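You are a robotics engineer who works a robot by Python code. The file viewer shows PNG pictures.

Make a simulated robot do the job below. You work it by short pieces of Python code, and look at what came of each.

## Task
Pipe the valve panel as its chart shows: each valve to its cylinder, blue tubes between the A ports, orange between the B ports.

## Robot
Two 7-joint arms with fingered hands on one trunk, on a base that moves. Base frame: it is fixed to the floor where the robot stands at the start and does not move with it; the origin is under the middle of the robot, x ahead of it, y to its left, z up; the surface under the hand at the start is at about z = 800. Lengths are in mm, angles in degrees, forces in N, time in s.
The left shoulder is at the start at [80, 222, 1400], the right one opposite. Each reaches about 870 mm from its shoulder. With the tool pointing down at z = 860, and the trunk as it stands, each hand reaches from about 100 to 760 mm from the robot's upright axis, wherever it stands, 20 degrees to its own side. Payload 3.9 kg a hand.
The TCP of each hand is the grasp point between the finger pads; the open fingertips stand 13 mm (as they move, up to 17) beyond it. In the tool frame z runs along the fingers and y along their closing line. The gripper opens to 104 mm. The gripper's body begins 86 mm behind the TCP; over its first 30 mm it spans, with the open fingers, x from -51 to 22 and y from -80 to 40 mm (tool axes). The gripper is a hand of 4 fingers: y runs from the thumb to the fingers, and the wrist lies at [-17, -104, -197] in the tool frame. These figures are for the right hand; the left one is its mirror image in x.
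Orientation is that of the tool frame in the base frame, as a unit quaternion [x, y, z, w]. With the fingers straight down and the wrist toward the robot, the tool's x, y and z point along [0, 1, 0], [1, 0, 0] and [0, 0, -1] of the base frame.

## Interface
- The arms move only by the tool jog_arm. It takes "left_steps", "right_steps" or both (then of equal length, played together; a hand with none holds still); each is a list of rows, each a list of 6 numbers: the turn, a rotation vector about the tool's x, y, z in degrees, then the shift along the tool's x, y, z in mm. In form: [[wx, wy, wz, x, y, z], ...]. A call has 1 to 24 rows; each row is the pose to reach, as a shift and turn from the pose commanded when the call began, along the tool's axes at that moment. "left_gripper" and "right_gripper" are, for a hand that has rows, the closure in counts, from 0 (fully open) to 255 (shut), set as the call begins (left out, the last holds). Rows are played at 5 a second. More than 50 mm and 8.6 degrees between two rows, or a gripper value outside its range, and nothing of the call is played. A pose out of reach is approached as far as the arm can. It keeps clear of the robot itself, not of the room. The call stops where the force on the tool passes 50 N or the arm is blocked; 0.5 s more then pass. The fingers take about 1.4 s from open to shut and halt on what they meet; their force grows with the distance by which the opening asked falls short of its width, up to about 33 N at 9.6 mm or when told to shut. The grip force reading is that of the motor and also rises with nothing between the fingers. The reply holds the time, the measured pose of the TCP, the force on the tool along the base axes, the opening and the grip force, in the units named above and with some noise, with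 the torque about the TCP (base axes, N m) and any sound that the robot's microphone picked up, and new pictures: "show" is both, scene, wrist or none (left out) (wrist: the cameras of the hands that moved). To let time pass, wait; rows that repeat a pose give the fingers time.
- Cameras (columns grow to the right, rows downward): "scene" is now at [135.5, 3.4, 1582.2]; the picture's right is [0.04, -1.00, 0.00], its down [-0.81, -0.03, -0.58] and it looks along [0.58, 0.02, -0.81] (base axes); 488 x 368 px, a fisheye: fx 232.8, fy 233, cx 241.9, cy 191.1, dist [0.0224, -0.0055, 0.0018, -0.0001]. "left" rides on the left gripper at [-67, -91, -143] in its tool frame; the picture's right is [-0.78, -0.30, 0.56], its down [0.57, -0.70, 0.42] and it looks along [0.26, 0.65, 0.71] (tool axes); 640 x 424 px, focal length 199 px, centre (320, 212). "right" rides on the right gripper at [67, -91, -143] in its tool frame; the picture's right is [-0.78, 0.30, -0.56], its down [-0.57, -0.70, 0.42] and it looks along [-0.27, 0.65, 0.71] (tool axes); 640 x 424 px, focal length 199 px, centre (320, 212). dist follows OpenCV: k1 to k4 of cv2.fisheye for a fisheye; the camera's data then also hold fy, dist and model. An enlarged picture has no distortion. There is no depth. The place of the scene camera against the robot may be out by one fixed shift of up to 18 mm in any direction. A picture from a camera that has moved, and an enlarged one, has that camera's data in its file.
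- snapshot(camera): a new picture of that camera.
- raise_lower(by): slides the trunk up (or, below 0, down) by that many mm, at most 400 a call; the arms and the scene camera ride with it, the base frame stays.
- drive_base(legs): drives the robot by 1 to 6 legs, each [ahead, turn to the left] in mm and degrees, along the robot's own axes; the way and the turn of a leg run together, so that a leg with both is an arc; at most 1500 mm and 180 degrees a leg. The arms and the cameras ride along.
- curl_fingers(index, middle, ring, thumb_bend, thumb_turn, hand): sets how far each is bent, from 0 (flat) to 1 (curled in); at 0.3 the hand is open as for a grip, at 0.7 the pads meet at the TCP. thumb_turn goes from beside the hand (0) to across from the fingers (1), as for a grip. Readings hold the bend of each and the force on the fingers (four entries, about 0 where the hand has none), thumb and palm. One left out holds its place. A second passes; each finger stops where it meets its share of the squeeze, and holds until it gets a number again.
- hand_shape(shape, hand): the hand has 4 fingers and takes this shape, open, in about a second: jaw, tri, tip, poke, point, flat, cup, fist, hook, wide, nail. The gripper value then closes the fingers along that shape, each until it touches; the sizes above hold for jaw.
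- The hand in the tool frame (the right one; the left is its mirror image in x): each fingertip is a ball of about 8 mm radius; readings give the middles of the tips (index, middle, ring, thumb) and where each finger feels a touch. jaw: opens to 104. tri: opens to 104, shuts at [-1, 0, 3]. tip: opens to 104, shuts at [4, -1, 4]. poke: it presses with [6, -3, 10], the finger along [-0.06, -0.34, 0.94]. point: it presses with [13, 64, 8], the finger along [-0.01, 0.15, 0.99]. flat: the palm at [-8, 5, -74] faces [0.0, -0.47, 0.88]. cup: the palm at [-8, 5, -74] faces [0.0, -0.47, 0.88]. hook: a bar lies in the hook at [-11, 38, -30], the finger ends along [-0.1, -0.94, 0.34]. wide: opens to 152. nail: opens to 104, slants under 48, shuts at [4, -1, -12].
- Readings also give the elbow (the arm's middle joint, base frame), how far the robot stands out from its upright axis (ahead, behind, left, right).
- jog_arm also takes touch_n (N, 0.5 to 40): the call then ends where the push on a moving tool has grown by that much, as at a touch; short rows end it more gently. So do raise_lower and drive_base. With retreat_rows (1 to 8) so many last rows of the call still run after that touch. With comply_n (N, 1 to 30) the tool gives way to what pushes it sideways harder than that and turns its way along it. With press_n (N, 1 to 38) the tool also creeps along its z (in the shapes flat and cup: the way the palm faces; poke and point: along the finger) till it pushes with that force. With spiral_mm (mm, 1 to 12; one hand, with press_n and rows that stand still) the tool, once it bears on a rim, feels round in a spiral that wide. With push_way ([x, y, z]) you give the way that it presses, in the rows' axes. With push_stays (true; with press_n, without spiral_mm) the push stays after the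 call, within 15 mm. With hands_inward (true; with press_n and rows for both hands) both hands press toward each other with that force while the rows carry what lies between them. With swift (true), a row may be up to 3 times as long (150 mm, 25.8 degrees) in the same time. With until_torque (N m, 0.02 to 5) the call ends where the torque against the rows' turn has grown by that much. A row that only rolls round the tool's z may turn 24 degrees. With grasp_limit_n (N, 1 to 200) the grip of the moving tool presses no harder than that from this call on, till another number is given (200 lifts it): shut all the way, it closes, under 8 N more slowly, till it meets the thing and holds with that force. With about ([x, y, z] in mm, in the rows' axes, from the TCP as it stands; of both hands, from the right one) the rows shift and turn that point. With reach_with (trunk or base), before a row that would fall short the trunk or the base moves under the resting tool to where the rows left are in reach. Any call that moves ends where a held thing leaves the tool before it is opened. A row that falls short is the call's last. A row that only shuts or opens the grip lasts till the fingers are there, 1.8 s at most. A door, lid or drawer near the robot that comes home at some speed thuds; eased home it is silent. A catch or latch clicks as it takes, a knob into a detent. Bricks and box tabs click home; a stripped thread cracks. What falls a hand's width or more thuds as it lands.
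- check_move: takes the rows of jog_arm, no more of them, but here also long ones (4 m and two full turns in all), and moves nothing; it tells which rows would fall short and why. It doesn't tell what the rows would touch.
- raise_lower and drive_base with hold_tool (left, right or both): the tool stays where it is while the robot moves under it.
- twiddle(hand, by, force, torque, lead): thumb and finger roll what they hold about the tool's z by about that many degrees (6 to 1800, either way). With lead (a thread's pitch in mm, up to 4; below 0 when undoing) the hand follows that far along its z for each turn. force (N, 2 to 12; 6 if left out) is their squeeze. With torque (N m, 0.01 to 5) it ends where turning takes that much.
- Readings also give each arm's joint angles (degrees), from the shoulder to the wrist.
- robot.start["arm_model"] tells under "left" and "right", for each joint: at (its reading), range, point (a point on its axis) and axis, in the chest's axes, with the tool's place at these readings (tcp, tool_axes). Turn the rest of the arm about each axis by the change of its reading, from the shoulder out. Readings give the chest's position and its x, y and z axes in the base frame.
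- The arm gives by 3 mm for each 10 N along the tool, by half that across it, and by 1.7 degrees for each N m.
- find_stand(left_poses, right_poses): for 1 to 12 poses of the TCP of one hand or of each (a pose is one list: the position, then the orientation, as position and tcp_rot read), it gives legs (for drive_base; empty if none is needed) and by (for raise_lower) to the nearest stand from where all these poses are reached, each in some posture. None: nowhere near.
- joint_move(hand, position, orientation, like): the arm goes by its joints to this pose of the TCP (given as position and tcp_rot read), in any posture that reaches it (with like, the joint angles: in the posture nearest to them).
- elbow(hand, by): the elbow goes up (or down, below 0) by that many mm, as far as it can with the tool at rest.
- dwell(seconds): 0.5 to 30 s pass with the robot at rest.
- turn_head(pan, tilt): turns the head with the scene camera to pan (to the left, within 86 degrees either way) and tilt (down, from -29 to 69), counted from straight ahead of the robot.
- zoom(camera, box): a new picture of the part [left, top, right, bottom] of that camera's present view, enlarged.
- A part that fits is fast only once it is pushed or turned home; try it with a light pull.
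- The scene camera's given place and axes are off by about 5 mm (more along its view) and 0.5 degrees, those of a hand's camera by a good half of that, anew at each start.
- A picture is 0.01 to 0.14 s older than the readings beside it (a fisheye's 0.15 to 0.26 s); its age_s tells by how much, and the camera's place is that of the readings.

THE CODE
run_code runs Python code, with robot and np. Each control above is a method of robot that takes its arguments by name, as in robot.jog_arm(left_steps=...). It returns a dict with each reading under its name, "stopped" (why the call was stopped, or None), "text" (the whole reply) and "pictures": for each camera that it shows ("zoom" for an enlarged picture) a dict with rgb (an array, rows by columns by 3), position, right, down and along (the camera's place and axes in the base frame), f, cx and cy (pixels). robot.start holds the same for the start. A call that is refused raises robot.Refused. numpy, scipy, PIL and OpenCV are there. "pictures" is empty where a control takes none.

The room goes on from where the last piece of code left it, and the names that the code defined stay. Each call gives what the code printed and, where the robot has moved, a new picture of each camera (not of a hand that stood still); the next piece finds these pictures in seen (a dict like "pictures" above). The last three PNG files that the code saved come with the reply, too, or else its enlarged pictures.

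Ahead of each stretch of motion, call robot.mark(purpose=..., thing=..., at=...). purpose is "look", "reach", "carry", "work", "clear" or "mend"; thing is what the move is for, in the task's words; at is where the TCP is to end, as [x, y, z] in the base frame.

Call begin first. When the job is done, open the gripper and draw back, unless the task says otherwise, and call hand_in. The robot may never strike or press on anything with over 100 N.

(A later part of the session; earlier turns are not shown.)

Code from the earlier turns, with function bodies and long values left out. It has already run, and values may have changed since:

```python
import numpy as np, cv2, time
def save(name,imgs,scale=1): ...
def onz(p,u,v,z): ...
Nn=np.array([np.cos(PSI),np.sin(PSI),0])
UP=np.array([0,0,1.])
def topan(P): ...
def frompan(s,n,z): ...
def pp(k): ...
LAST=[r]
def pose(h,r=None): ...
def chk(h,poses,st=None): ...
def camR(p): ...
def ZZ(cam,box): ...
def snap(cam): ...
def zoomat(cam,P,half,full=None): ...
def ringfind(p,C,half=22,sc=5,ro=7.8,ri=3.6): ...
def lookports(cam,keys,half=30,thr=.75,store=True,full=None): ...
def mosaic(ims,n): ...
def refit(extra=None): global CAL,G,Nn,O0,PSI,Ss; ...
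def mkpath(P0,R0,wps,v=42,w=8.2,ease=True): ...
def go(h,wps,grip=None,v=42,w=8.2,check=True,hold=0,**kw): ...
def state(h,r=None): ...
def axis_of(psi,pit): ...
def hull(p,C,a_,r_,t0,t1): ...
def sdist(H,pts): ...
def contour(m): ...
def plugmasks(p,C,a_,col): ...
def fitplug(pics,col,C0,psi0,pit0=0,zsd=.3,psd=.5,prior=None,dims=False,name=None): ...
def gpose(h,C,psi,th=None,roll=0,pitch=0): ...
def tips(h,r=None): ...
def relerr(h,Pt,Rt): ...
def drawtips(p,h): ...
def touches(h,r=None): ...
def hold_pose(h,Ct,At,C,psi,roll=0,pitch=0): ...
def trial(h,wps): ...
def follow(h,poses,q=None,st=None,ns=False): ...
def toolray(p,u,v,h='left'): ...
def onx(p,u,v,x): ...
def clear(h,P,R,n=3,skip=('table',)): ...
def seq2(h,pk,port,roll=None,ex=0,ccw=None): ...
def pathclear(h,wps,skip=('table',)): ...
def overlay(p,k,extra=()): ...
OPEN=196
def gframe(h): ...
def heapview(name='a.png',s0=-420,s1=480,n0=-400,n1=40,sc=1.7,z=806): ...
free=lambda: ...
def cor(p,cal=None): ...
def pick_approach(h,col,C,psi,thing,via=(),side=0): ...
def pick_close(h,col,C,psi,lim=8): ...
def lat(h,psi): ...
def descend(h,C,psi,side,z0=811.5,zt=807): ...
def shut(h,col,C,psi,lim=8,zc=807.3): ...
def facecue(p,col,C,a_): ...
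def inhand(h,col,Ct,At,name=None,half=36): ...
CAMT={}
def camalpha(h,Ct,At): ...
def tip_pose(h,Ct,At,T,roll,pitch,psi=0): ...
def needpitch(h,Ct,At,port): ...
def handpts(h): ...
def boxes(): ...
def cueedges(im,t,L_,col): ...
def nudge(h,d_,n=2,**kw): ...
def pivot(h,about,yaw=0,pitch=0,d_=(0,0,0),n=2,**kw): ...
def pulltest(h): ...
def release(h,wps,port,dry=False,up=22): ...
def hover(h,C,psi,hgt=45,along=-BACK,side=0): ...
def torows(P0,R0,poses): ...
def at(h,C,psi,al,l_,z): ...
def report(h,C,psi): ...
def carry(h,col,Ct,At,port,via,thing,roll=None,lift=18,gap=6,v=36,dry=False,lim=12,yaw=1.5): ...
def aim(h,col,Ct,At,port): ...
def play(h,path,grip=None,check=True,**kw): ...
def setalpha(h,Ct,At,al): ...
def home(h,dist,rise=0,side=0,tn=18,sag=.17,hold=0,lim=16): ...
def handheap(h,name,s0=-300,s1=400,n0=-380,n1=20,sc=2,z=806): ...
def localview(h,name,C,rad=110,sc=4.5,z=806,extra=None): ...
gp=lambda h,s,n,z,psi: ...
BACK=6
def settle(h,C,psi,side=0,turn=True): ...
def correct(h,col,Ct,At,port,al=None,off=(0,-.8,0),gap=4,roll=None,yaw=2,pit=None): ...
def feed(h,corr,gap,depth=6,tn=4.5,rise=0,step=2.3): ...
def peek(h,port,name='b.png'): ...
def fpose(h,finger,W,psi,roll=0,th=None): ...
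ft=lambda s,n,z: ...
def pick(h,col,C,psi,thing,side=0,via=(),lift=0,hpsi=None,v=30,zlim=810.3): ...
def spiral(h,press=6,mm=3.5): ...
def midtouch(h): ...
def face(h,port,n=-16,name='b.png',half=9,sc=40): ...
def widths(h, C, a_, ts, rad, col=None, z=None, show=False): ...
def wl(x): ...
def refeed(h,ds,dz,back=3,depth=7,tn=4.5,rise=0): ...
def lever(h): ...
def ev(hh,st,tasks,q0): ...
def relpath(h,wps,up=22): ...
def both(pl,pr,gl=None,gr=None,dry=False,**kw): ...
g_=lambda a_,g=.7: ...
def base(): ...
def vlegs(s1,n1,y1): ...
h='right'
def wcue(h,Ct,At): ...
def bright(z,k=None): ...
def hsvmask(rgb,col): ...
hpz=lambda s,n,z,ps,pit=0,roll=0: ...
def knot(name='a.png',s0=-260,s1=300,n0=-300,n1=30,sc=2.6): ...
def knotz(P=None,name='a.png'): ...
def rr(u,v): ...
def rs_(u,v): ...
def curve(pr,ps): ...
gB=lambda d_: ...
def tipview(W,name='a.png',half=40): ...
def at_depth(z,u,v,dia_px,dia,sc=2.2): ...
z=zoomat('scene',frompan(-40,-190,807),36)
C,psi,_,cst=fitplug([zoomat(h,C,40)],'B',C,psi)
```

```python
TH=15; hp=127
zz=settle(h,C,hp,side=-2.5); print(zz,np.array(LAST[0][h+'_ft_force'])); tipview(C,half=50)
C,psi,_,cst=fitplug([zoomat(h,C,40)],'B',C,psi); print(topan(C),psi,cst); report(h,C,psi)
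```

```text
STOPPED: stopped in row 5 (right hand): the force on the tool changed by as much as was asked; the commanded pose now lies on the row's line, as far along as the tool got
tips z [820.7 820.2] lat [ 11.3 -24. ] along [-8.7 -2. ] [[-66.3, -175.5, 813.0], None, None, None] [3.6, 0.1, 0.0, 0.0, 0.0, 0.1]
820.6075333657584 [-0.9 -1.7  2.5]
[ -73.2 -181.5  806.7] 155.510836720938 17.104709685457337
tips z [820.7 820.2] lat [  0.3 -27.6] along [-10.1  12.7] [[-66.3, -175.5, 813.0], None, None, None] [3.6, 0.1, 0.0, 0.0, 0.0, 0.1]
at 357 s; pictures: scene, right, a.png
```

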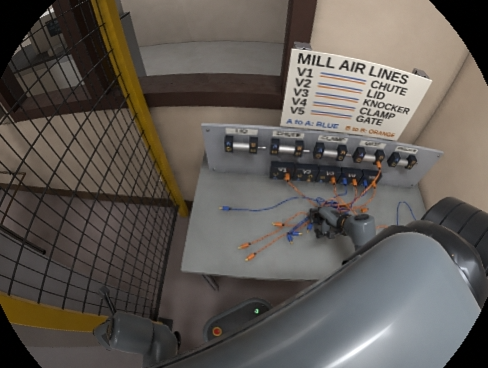

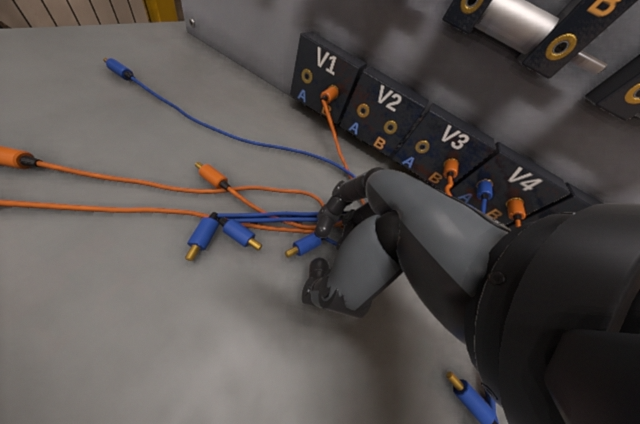

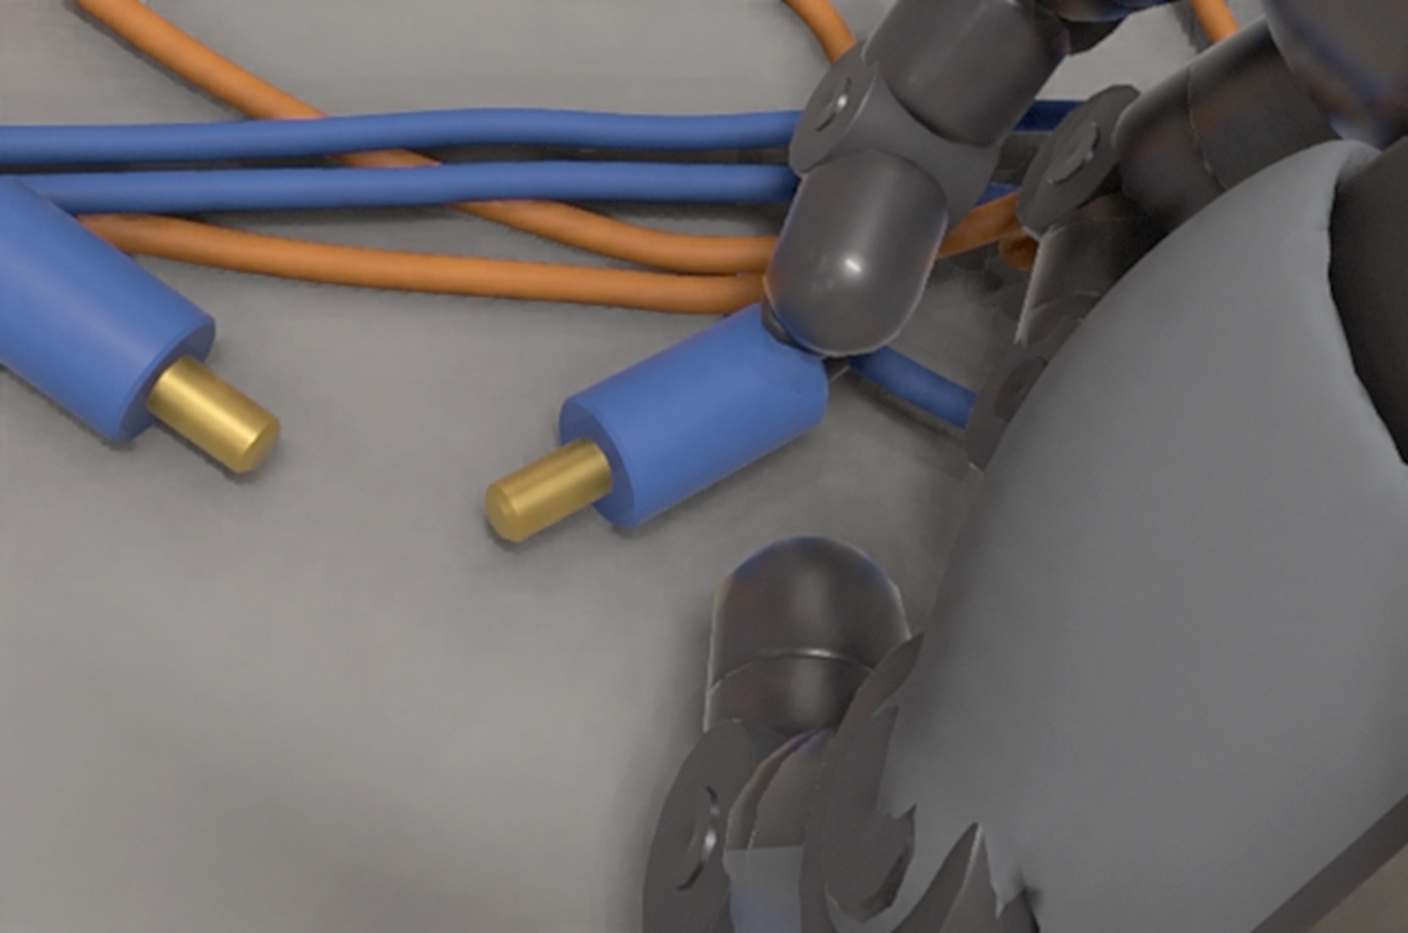

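```python
P,R=pose(h); it=np.array(LAST[0][h+'_fingertips'][0],float)
def ip(s,n,z,ps,th=12): R_=gpose(h,C,ps,th=th)[1]; return frompan(s,n,z)-R_@it,R_
r=go(h,[(P+UP*12,R),ip(-50,-152,828,110),ip(-48,-150,818,108)],v=16,w=7); state(h); print([topan(t) for t in tips(h)[[0,3]]])
tipview(frompan(-55,-165,807),half=55)
```

```text
t 358.1 tcp [ -41.3 -164.6  803.6] F(s,n,z) [ 0.8 -0.2  1.5] w 21.1 gf 0.1 ff [0.1, 0.1, 0.0, 0.0, 0.1, 0.1]
  tips [[8.1, 16.5, -11.4], [-10.9, -3.4, -45.4], [-30.1, -6.4, -54.4], [-0.1, -19.9, -12.9]] q [-38  53 -23  96 -30 -18 111] elbow [ 169.9 -461.9 1232.1]
  | right joints allow a turn about the tool's z of: [160.0, -320.0]
[array([ -47.4, -147.9,  815.9]), array([ -38.1, -184. ,  816.8])]
at 358 s; pictures: scene, right, a.png
```

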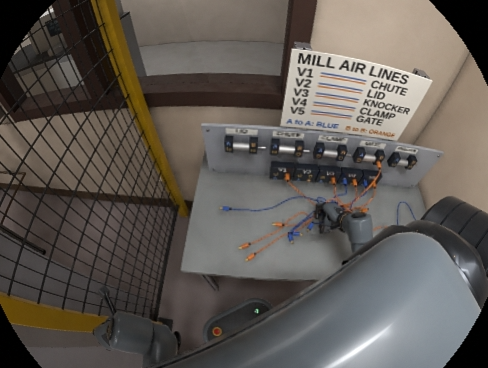

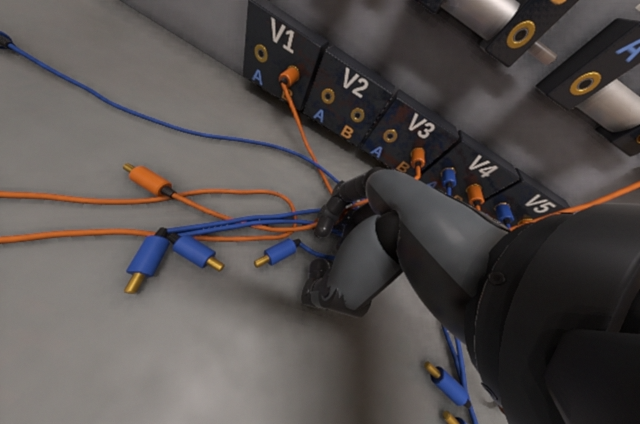

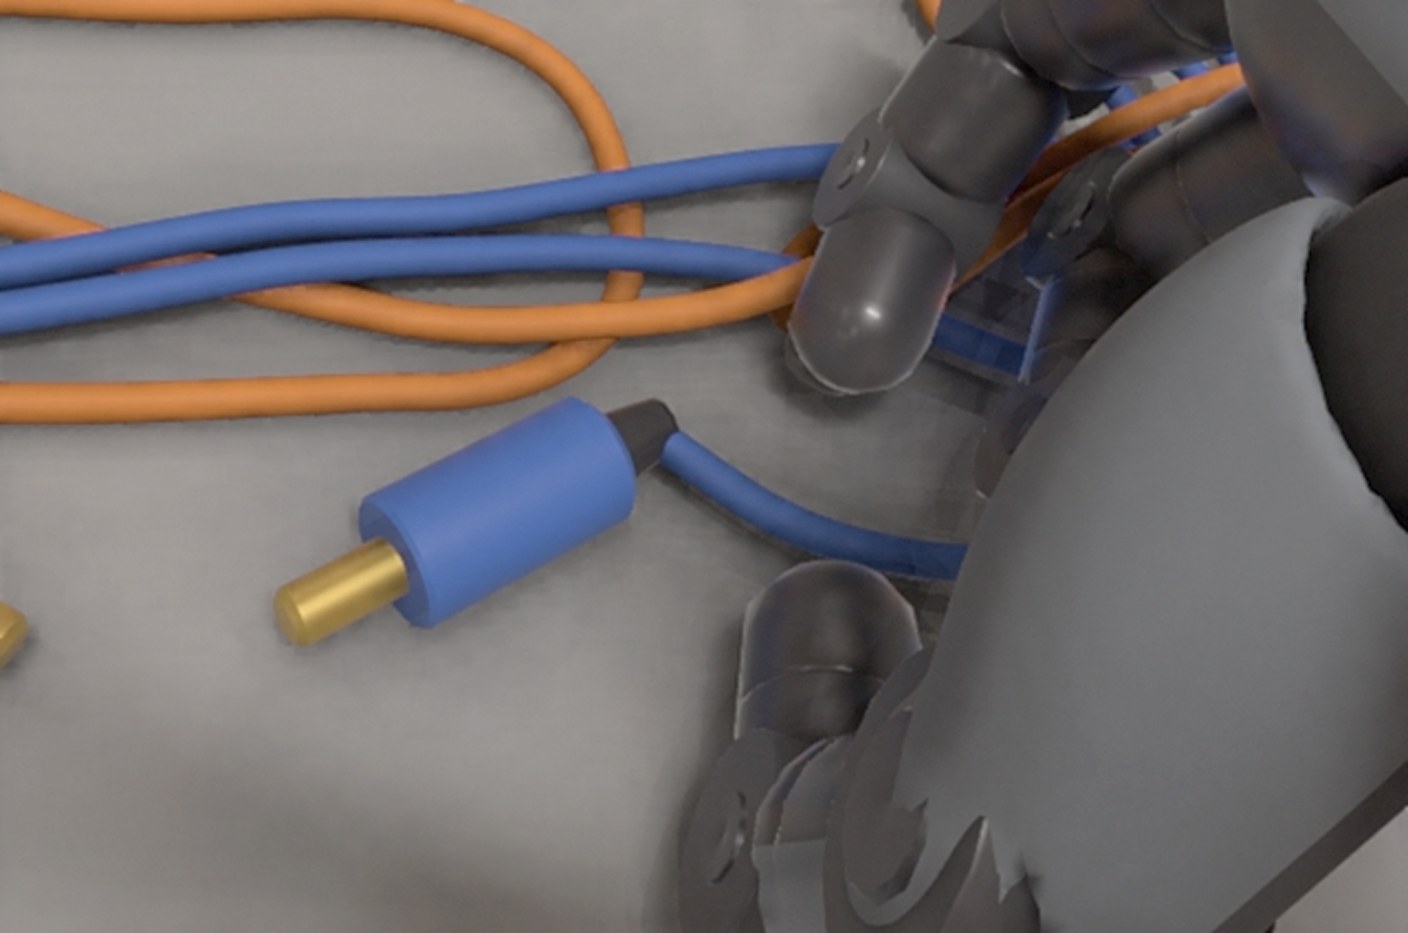

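```python
it=np.array(LAST[0][h+'_fingertips'][0],float)
r=go(h,[ip(-50,-157,811.5,108),ip(-52,-168,810,108),ip(-50,-195,809.5,105),ip(-42,-225,809.5,102)],v=16); state(h); print([topan(t) for t in tips(h)[[0,3]]])
tipview(frompan(-65,-210,807),half=55)
```

```text
t 359.8 tcp [ -36.7 -241.5  797.1] F(s,n,z) [0.3 1.2 0.5] w 21.9 gf 0.1 ff [0.6, 0.0, 0.1, 0.0, 0.0, 0.0]
  tips [[8.1, 16.5, -11.4], [-10.9, -3.4, -45.4], [-30.1, -6.4, -54.4], [0.7, -18.8, -12.5]] q [-50  41 -18  99 -45 -20 116] elbow [ 150.5 -542.9 1230.8]
  | right joints allow a turn about the tool's z of: [160.0, -310.0]
[array([ -41.1, -224.3,  809.5]), array([ -36.2, -260. ,  810. ])]
at 360 s; pictures: scene, right, a.png
```

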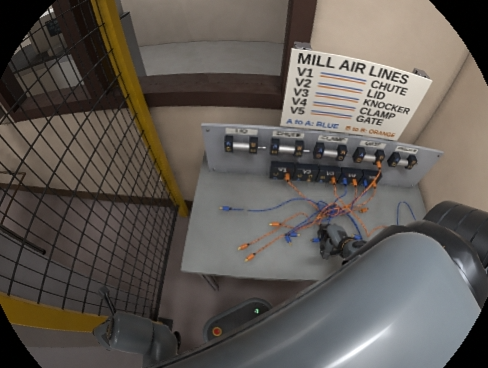

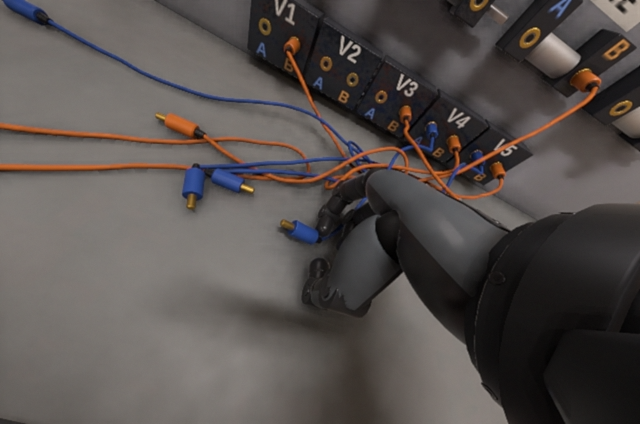

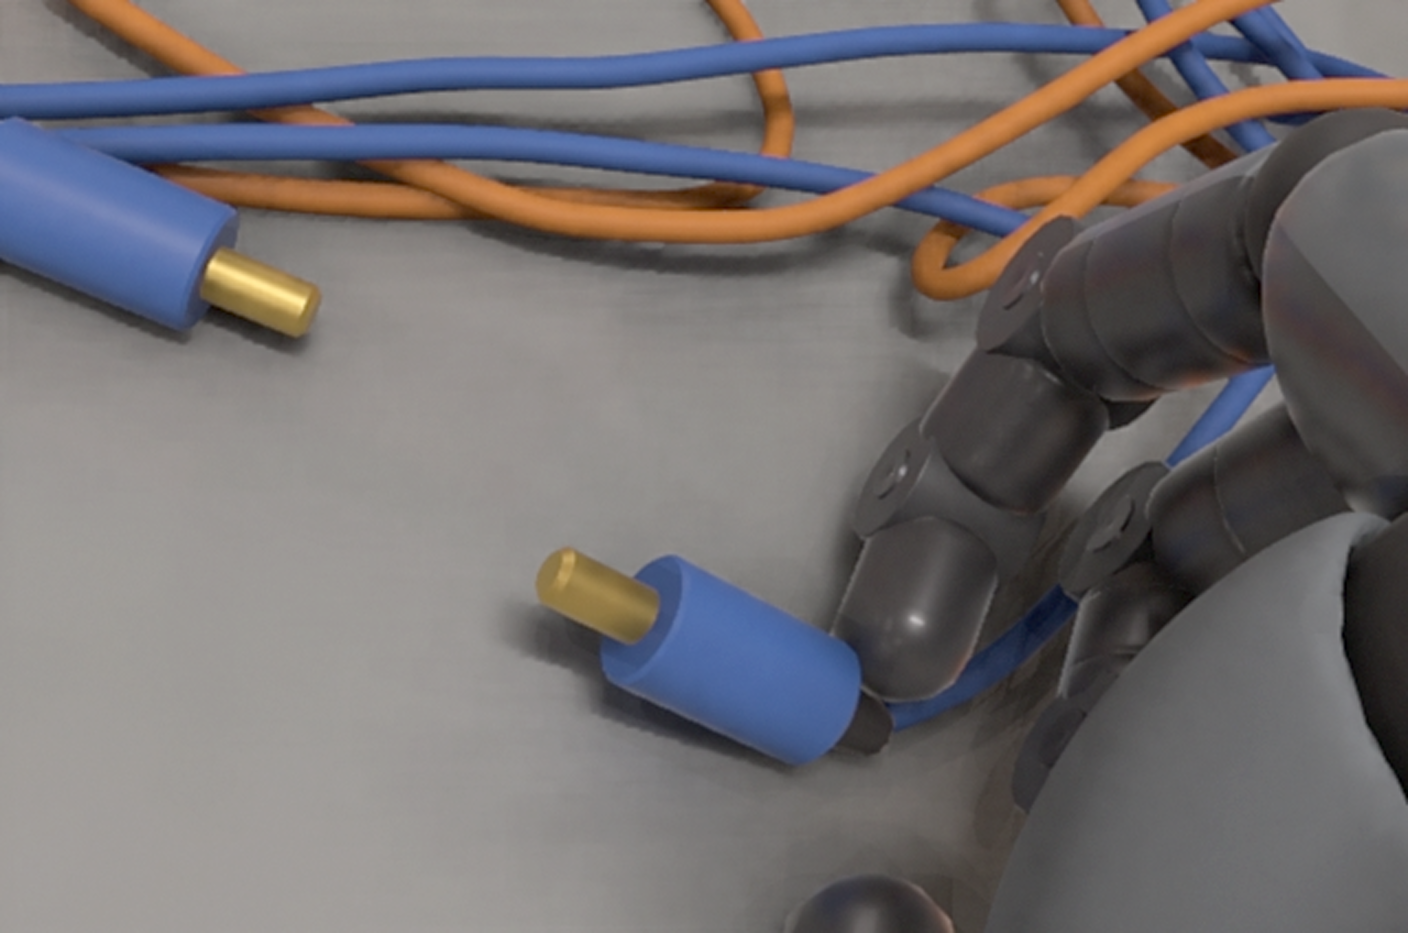

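```python
TH=19; C=frompan(-62,-228,807); psi=80; P,R=pose(h)
r=go(h,[(P+UP*12+Nn*5,R),at(h,C,psi,-BACK,-1,826)],grip=OPEN,v=18,w=7)
C,psi,_,cst=fitplug([zoomat(h,C,40)],'B',C,psi,name='a.png'); print(topan(C),psi,cst); report(h,C,psi)
if cst<30 and 55<psi<115:
    zz=settle(h,C,psi,-1.5)
    if zz<810.5: Ct,At,C,psi=shut(h,'B',C,psi)
```

```text
[ -50.5 -218.2  807. ] 108.62178030612733 19.384872115463843
tips z [824.9 826. ] lat [  7.4 -27.4] along [-1.3 19.4] None [0.0, 0.1, 0.0, 0.0, 0.0, 0.0]
STOPPED: stopped in row 5 (right hand): the force on the tool changed by as much as was asked; the commanded pose now lies on the row's line, as far along as the tool got
tips z [820.4 821. ] lat [ 14.8 -23.3] along [-4.3  7.7] [[-49.4, -206.5, 812.8], None, None, None] [2.7, 0.0, 0.0, 0.1, 0.0, 0.0]
at 363 s; pictures: scene, right, a.png
```

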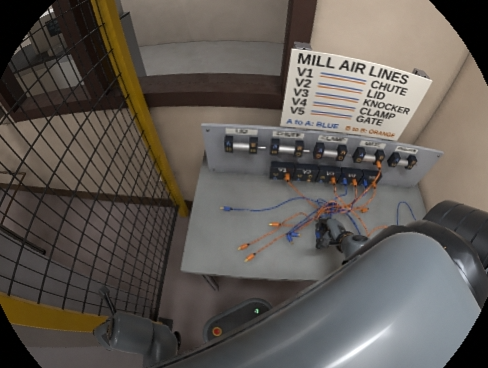

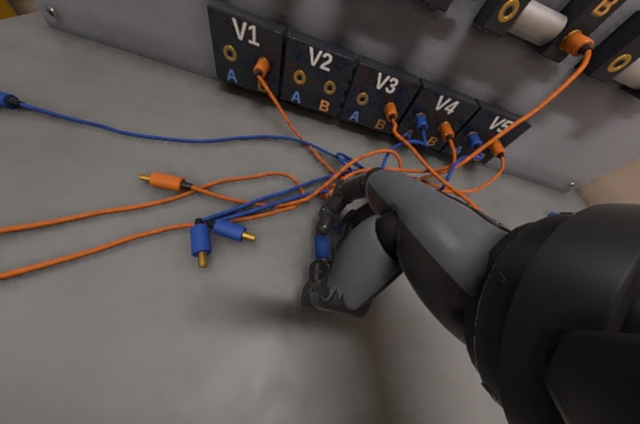

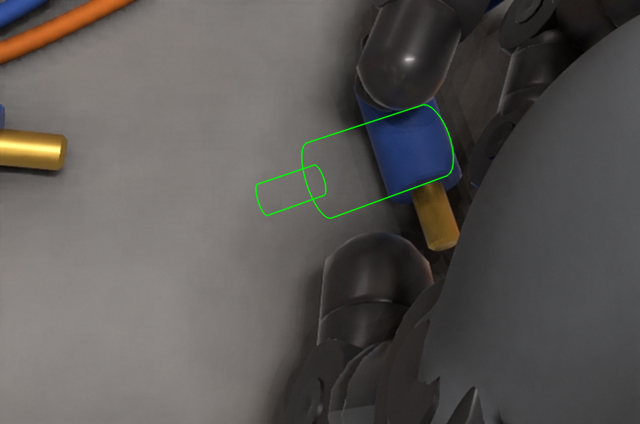

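```python
tipview(frompan(-48,-212,807),half=50)
C,psi,_,cst=fitplug([zoomat(h,frompan(-48,-212,807),40)],'B',frompan(-48,-214,807),185,name='b.png'); print(topan(C),psi,cst); report(h,C,psi); state(h)
z=zoomat('scene',frompan(-30,-190,807),33); save('c.png',[g_(z['rgb'],.8)],2.2)
```

```text
[ -44.8 -214.1  806.9] 190.4168174419081 17.534693144074097
tips z [820.4 821. ] lat [ 4.2 10.6] along [-12.3  27.1] [[-49.4, -206.5, 812.8], None, None, None] [2.7, 0.0, 0.0, 0.1, 0.0, 0.0]
t 362.6 tcp [ -50.7 -222.1  807.5] F(s,n,z) [ 0.1 -0.8  3.3] w 24.3 gf 0.1 ff [2.7, 0.0, 0.0, 0.1, 0.0, 0.0]
  tips [[8.9, 18.0, -11.6], [-10.9, -3.4, -45.4], [-30.1, -6.4, -54.4], [-0.5, -20.8, -13.3]] q [-48  38 -16 100 -39 -20 118] elbow [ 149.6 -548.1 1223.5]
  | right joints allow a turn about the tool's z of: [150.0, -310.0]
  | stopped in row 5 (right hand): the force on the tool changed by as much as was asked; the commanded pose now lies on the row's line, as far along as the tool got
at 363 s; pictures: a.png, b.png, c.png
```

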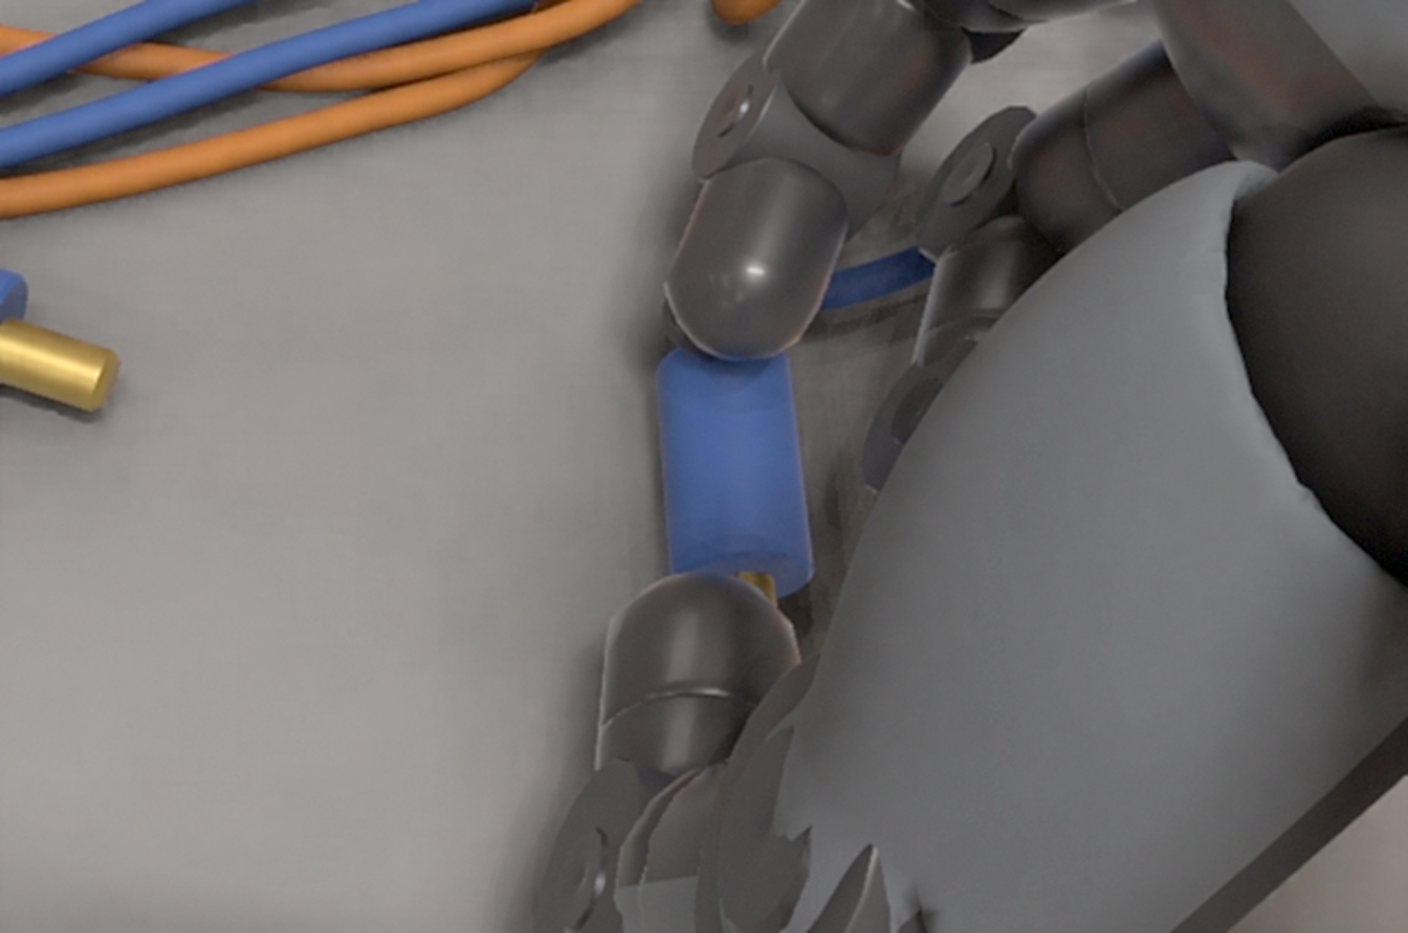

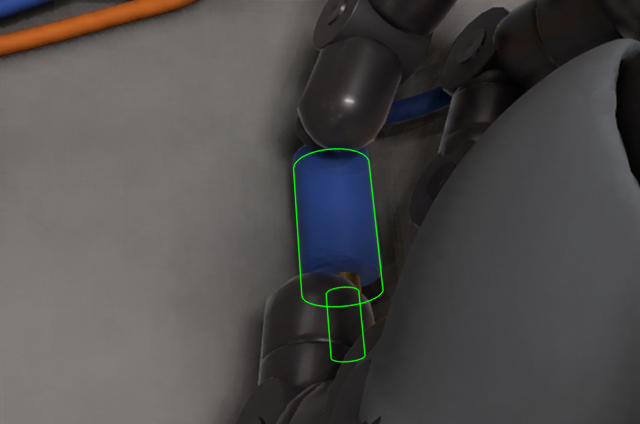

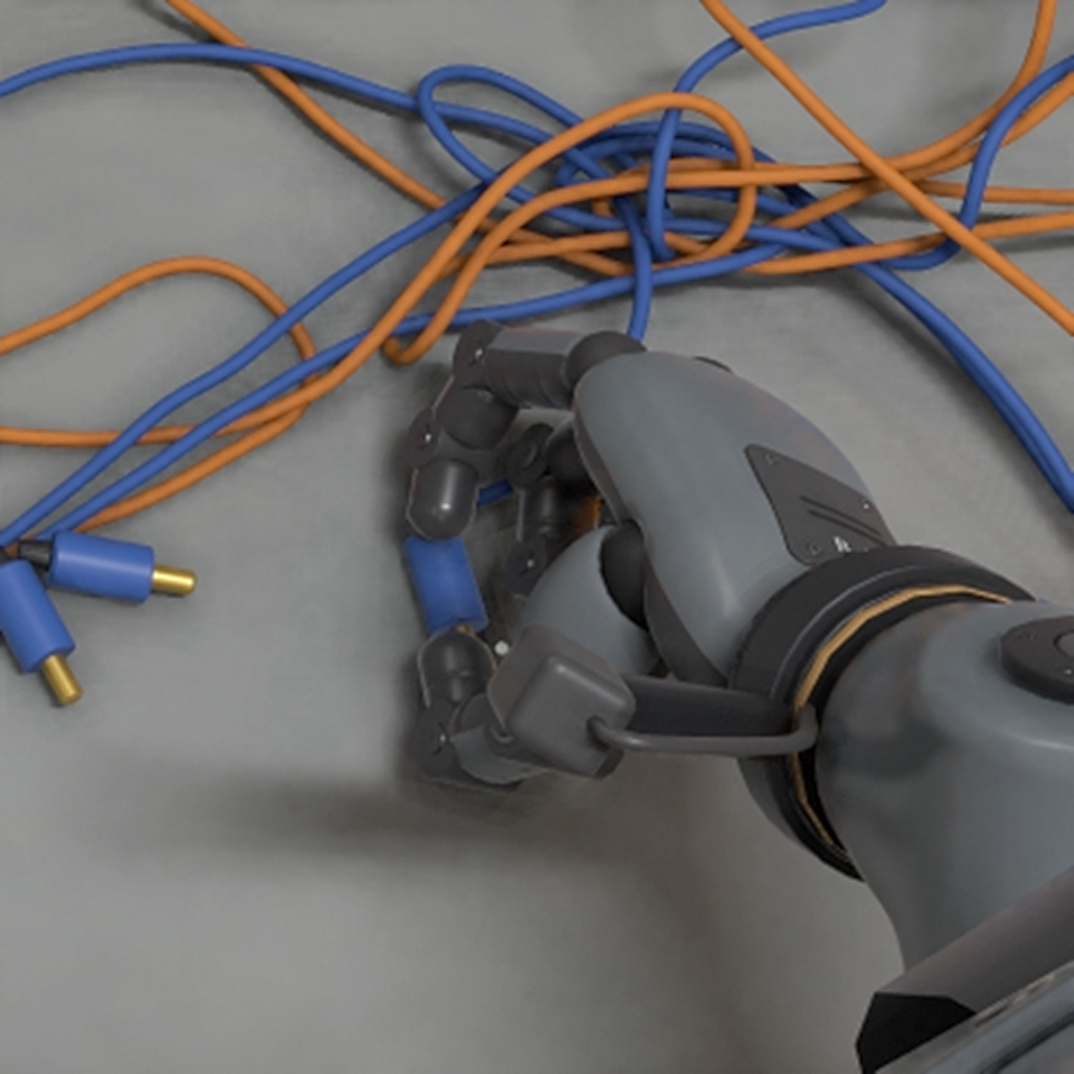

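```python
C=frompan(-45.3,-212.3,807); psi=190; TH=17
for hp in (185,170):
  for mid in ([(-60,-225,850,150),(-70,-235,890,100),(-20,-215,920,50)],[(-45,-220,850,160),(-20,-210,890,110),(40,-190,920,55)]):
    sq=[at(h,C,110,-6,0,840),at(h,C,150,-6,0,840),at(h,C,hp,-6,0,830),at(h,C,hp,-6,0,809)]+[gp(h,*m) for m in mid]+[gpose(h,frompan(130,-150,965),15,roll=20),gpose(h,frompan(228,-70,976),0,roll=28),gpose(h,frompan(230,-15,976),0,roll=28)]
    print(hp,chk(h,sq))
for q,e in follow(h,mkpath(*pose(h),sq))[::4]: print(q.round(0),round(e,1))
print(clear(h,*sq[3],3))
```

```text
185 ok
185 ok
170 ok
170 ok
[-49.  43. -16. 101. -38. -17. 117.] 0.0
[-45.  57. -17.  95. -40.   7. 107.] 0.0
[-33.  63. -22.  84. -45.  31.  95.] 0.0
[-45.  64. -16.  95. -42.  19. 102.] 0.0
[-56.  59. -10. 107. -36.  -5. 115.] 0.0
[-60.  54.  -9. 116. -27. -31. 125.] 0.0
[-59.  47.  -6. 123. -13. -55. 132.] 0.0
[-58.  48.  13. 125.  24. -68. 134.] 0.0
[-45.  55.  26.  98.  55. -73. 126.] 0.0
[(114.0, 'wrist', 'plugGAB'), (114.6, 'rmcp', 'plugV3B'), (122.6, 'palm', 'plugV3B')]
at 363 s; pictures: scene
```

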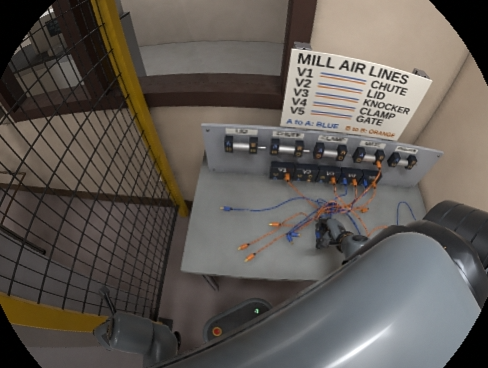

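```python
def findplug(pics,col,C0,psi0,name='a.png'):
    best=None
    for d_ in(0,-45,45,-90,90,180):
        try: x=fitplug(pics,col,C0,psi0+d_)
        except AssertionError: continue
        ok_=all(plugmasks(cor(p),x[0],axis_of(x[1],0),col)[1] is not None for p in pics[:1])
        c_=x[3]+(0 if ok_ else 60)
        if best is None or c_<best[0]: best=(c_,x)
    x=fitplug(pics,col,best[1][0],best[1][1],name=name); ps=(x[1]-psi0+180)%360-180+psi0
    print('plug',topan(x[0]),round(ps,1),round(best[0],1)); return x[0],ps
TH=12; P,R=pose(h)
r=go(h,[(P+UP*14,R),at(h,C,150,-BACK,-3,840),at(h,C,186,-BACK,-2,829)],grip=OPEN,v=25); state(h)
C,psi=findplug([zoomat(h,C,40)],'B',C,190); report(h,C,psi)
```

```text
t 365.5 tcp [ -43.8 -205.5  816.5] F(s,n,z) [ 0.1 -0.4 -0.6] w 25.0 gf 0.1 ff [0.0, 0.0, 0.1, 0.0, 0.1, 0.0]
  tips [[8.9, 18.3, -12.8], [-10.9, -3.4, -45.4], [-30.1, -6.4, -54.4], [-0.5, -20.8, -13.3]] q [-26  64 -25  78 -52  42  82] elbow [ 169.  -386.6 1249. ]
  | right joints allow a turn about the tool's z of: [200.0, -270.0]
plug [ -48.  -213.8  806.8] 192.0 10.3
tips z [830.4 830. ] lat [ 13.7 -26. ] along [-8.8 -2.5] None [0.0, 0.0, 0.1, 0.0, 0.1, 0.0]
at 365 s; pictures: scene, right, a.png
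```

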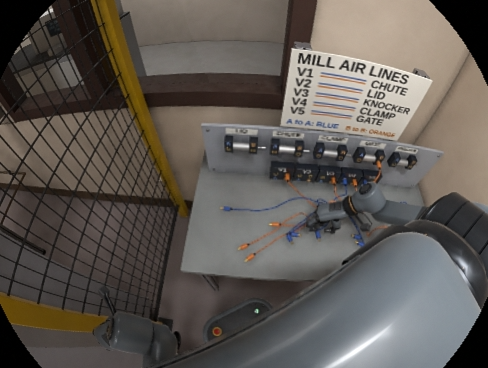

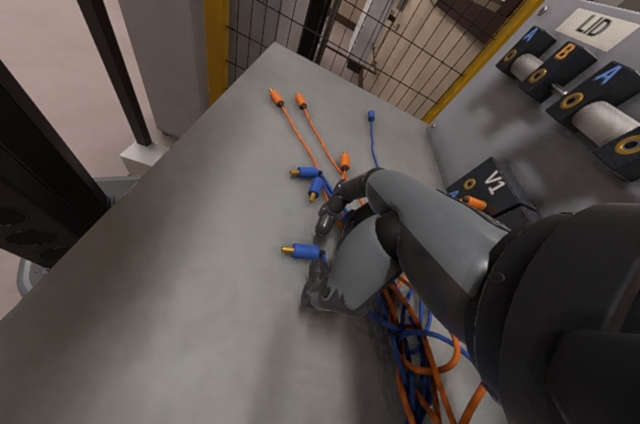

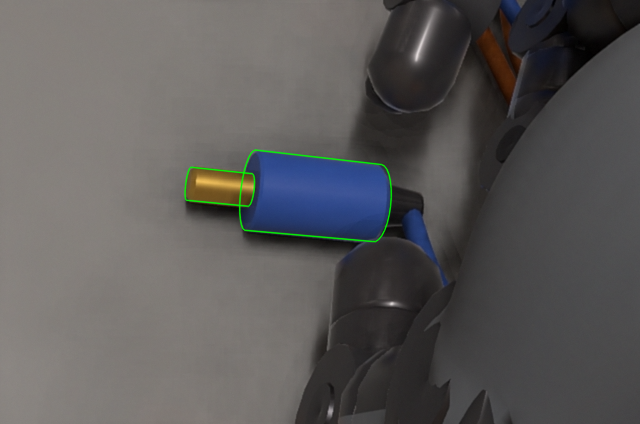

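```python
zz=settle(h,C+axis_of(psi,0)*1.5,psi,-1.5); print(np.array(LAST[0][h+'_ft_force']))
if zz<810.8: Ct,At,C,psi=shut(h,'B',C,psi)
else: tipview(C)
```

```text
STOPPED: stopped in row 7 (right hand): the force on the tool changed by as much as was asked; the commanded pose now lies on the row's line, as far along as the tool got
tips z [808.  807.7] lat [ 19.3 -21.2] along [-9.5 -5.3] [[-63.5, -206.5, 798.4], None, None, [-35.3, -201.2, 798.6]] [0.8, 0.0, 0.0, 0.0, 1.2, 0.1]
[-0.3  0.1  2. ]
t 368.4 tcp [ -49.7 -205.5  794.3] F(s,n,z) [0.2 0.8 2.7] w 9.0 gf 6.6 ff [3.3, 0.1, 0.0, 0.0, 3.5, 0.0]
  tips [[7.2, 8.9, -10.8], [-10.9, -3.4, -45.4], [-30.1, -6.4, -54.4], [0.5, -16.1, -12.7]] q [-20  61 -29  73 -54  46  77] elbow [ 152.7 -375.9 1231.8]
  | right joints allow a turn about the tool's z of: [210.0, -260.0]
[[-53.9, -208.6, 803.7], None, None, [-41.2, -203.4, 805.0]]
plug [ -46.  -213.2  807.2] 191.9 17.7
[  9.9  -4.6 -10.9] [0.936, -0.283, 0.208]
at 368 s; pictures: scene, right, b.png
```

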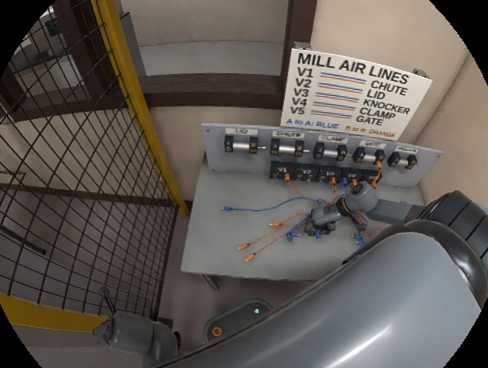

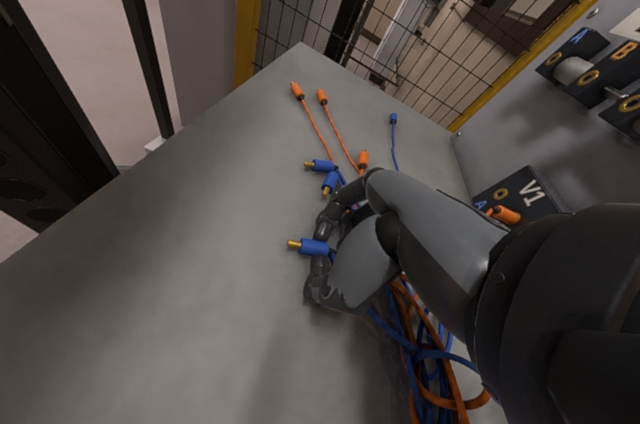

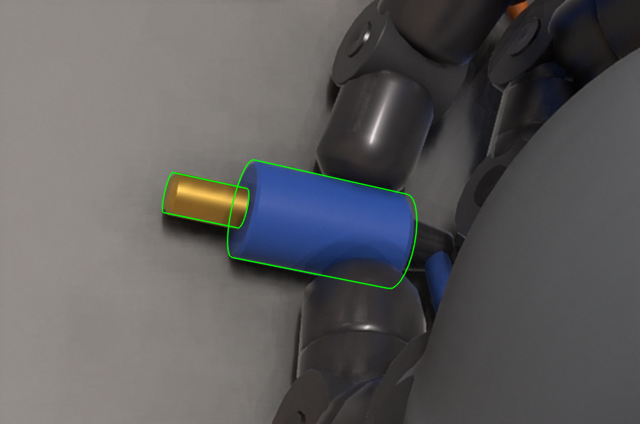

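```python
fs=cor(snap('scene'))
zz_=cor(ZZ('scene',[160,180,220,240])); save('a.png',[g_(zz_['rgb'])],1.5)
_np=needpitch
def needpitch(h,Ct,At,port): return 0. if abs(topan(pp(port))[0])>225 else _np(h,Ct,At,port)
via=[(-45,-222,852,160,0),(-15,-212,892,108,.1),(50,-190,922,55,.4),(160,-150,962,22,.8),(275,-105,980,6,1),(240,-75,977,1,1)]
carry(h,'B',Ct,At,'KNA',via,'blue plug to KNOCKER A',roll=31,lim=13,gap=7,dry=True,yaw=0)
Pq,Rq=hold_pose(h,Ct,At,pp('KNA')-Nn*11.5,0,31,0); print(topan(Pq+Rq@CAMT[h]['position']))
```

```text
pitch 0.0 rows 29 clear (21.7, 'cam', 'chart') seated [(8.0, 'thip', 'KNA'), (15.9, 'thip', 'GAArod'), (19.3, 'ixpip', 'KNAbar')]
ok
[ 244.2   36.8 1136.5]
at 368 s; pictures: scene, a.png
```

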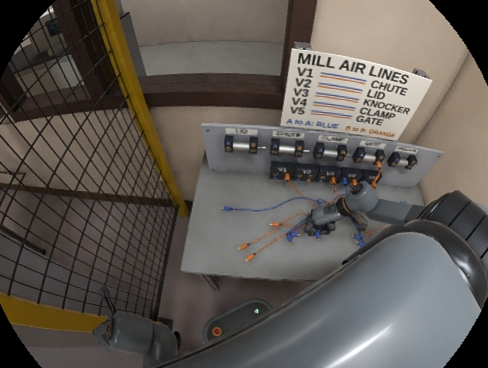

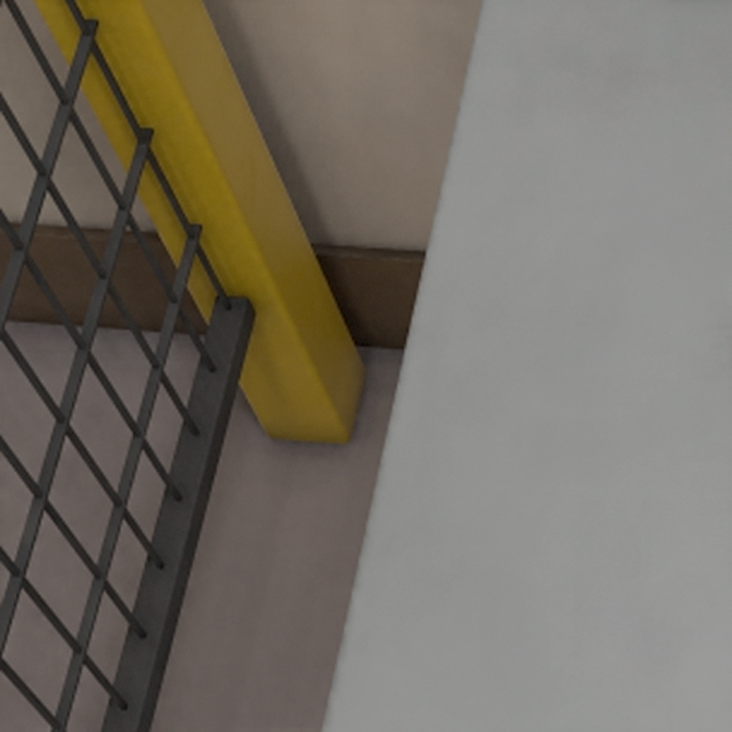

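```python
nw=topan(onz(zz_,380/1.5,347/1.5,0))[1]; print('wall n',nw)
assert nw>75
P,R=pose(h); rl=31
wps=[(P+UP*16,R)]+[hold_pose(h,Ct,At,frompan(s,n,z_),ps,rl*k,0) for s,n,z_,ps,k in via[:4]]
robot.mark(purpose='carry',thing='blue plug to KNOCKER A',at=(pp('KNA')-Nn*30).tolist())
r=go(h,wps,grip=255,grasp_limit_n=13,v=30); state(h); print(touches(h))
tipview(midtouch(h),half=45); knot('b.png',-450,260,-380,20,2.1)
```

```text
wall n 253.59291739716411
t 373.4 tcp [ 158.6 -158.5  950.5] F(s,n,z) [ 0.7 -0.4 -0.3] w 6.6 gf 12.3 ff [10.4, 0.0, 0.0, 0.1, 10.3, 0.1]
  tips [[7.7, 8.2, -12.4], [-10.9, -3.1, -56.8], [-29.9, -5.1, -64.2], [-0.9, -14.2, -13.5]] q [-58  51  23 116  46 -69 116] elbow [ 193.1 -519.  1298.4]
  | right joints allow a turn about the tool's z of: [80.0, -60.0]
[[166.1, -153.1, 960.6], None, None, [156.0, -158.9, 966.7]]
at 374 s; pictures: scene, right, a.png, b.png
```

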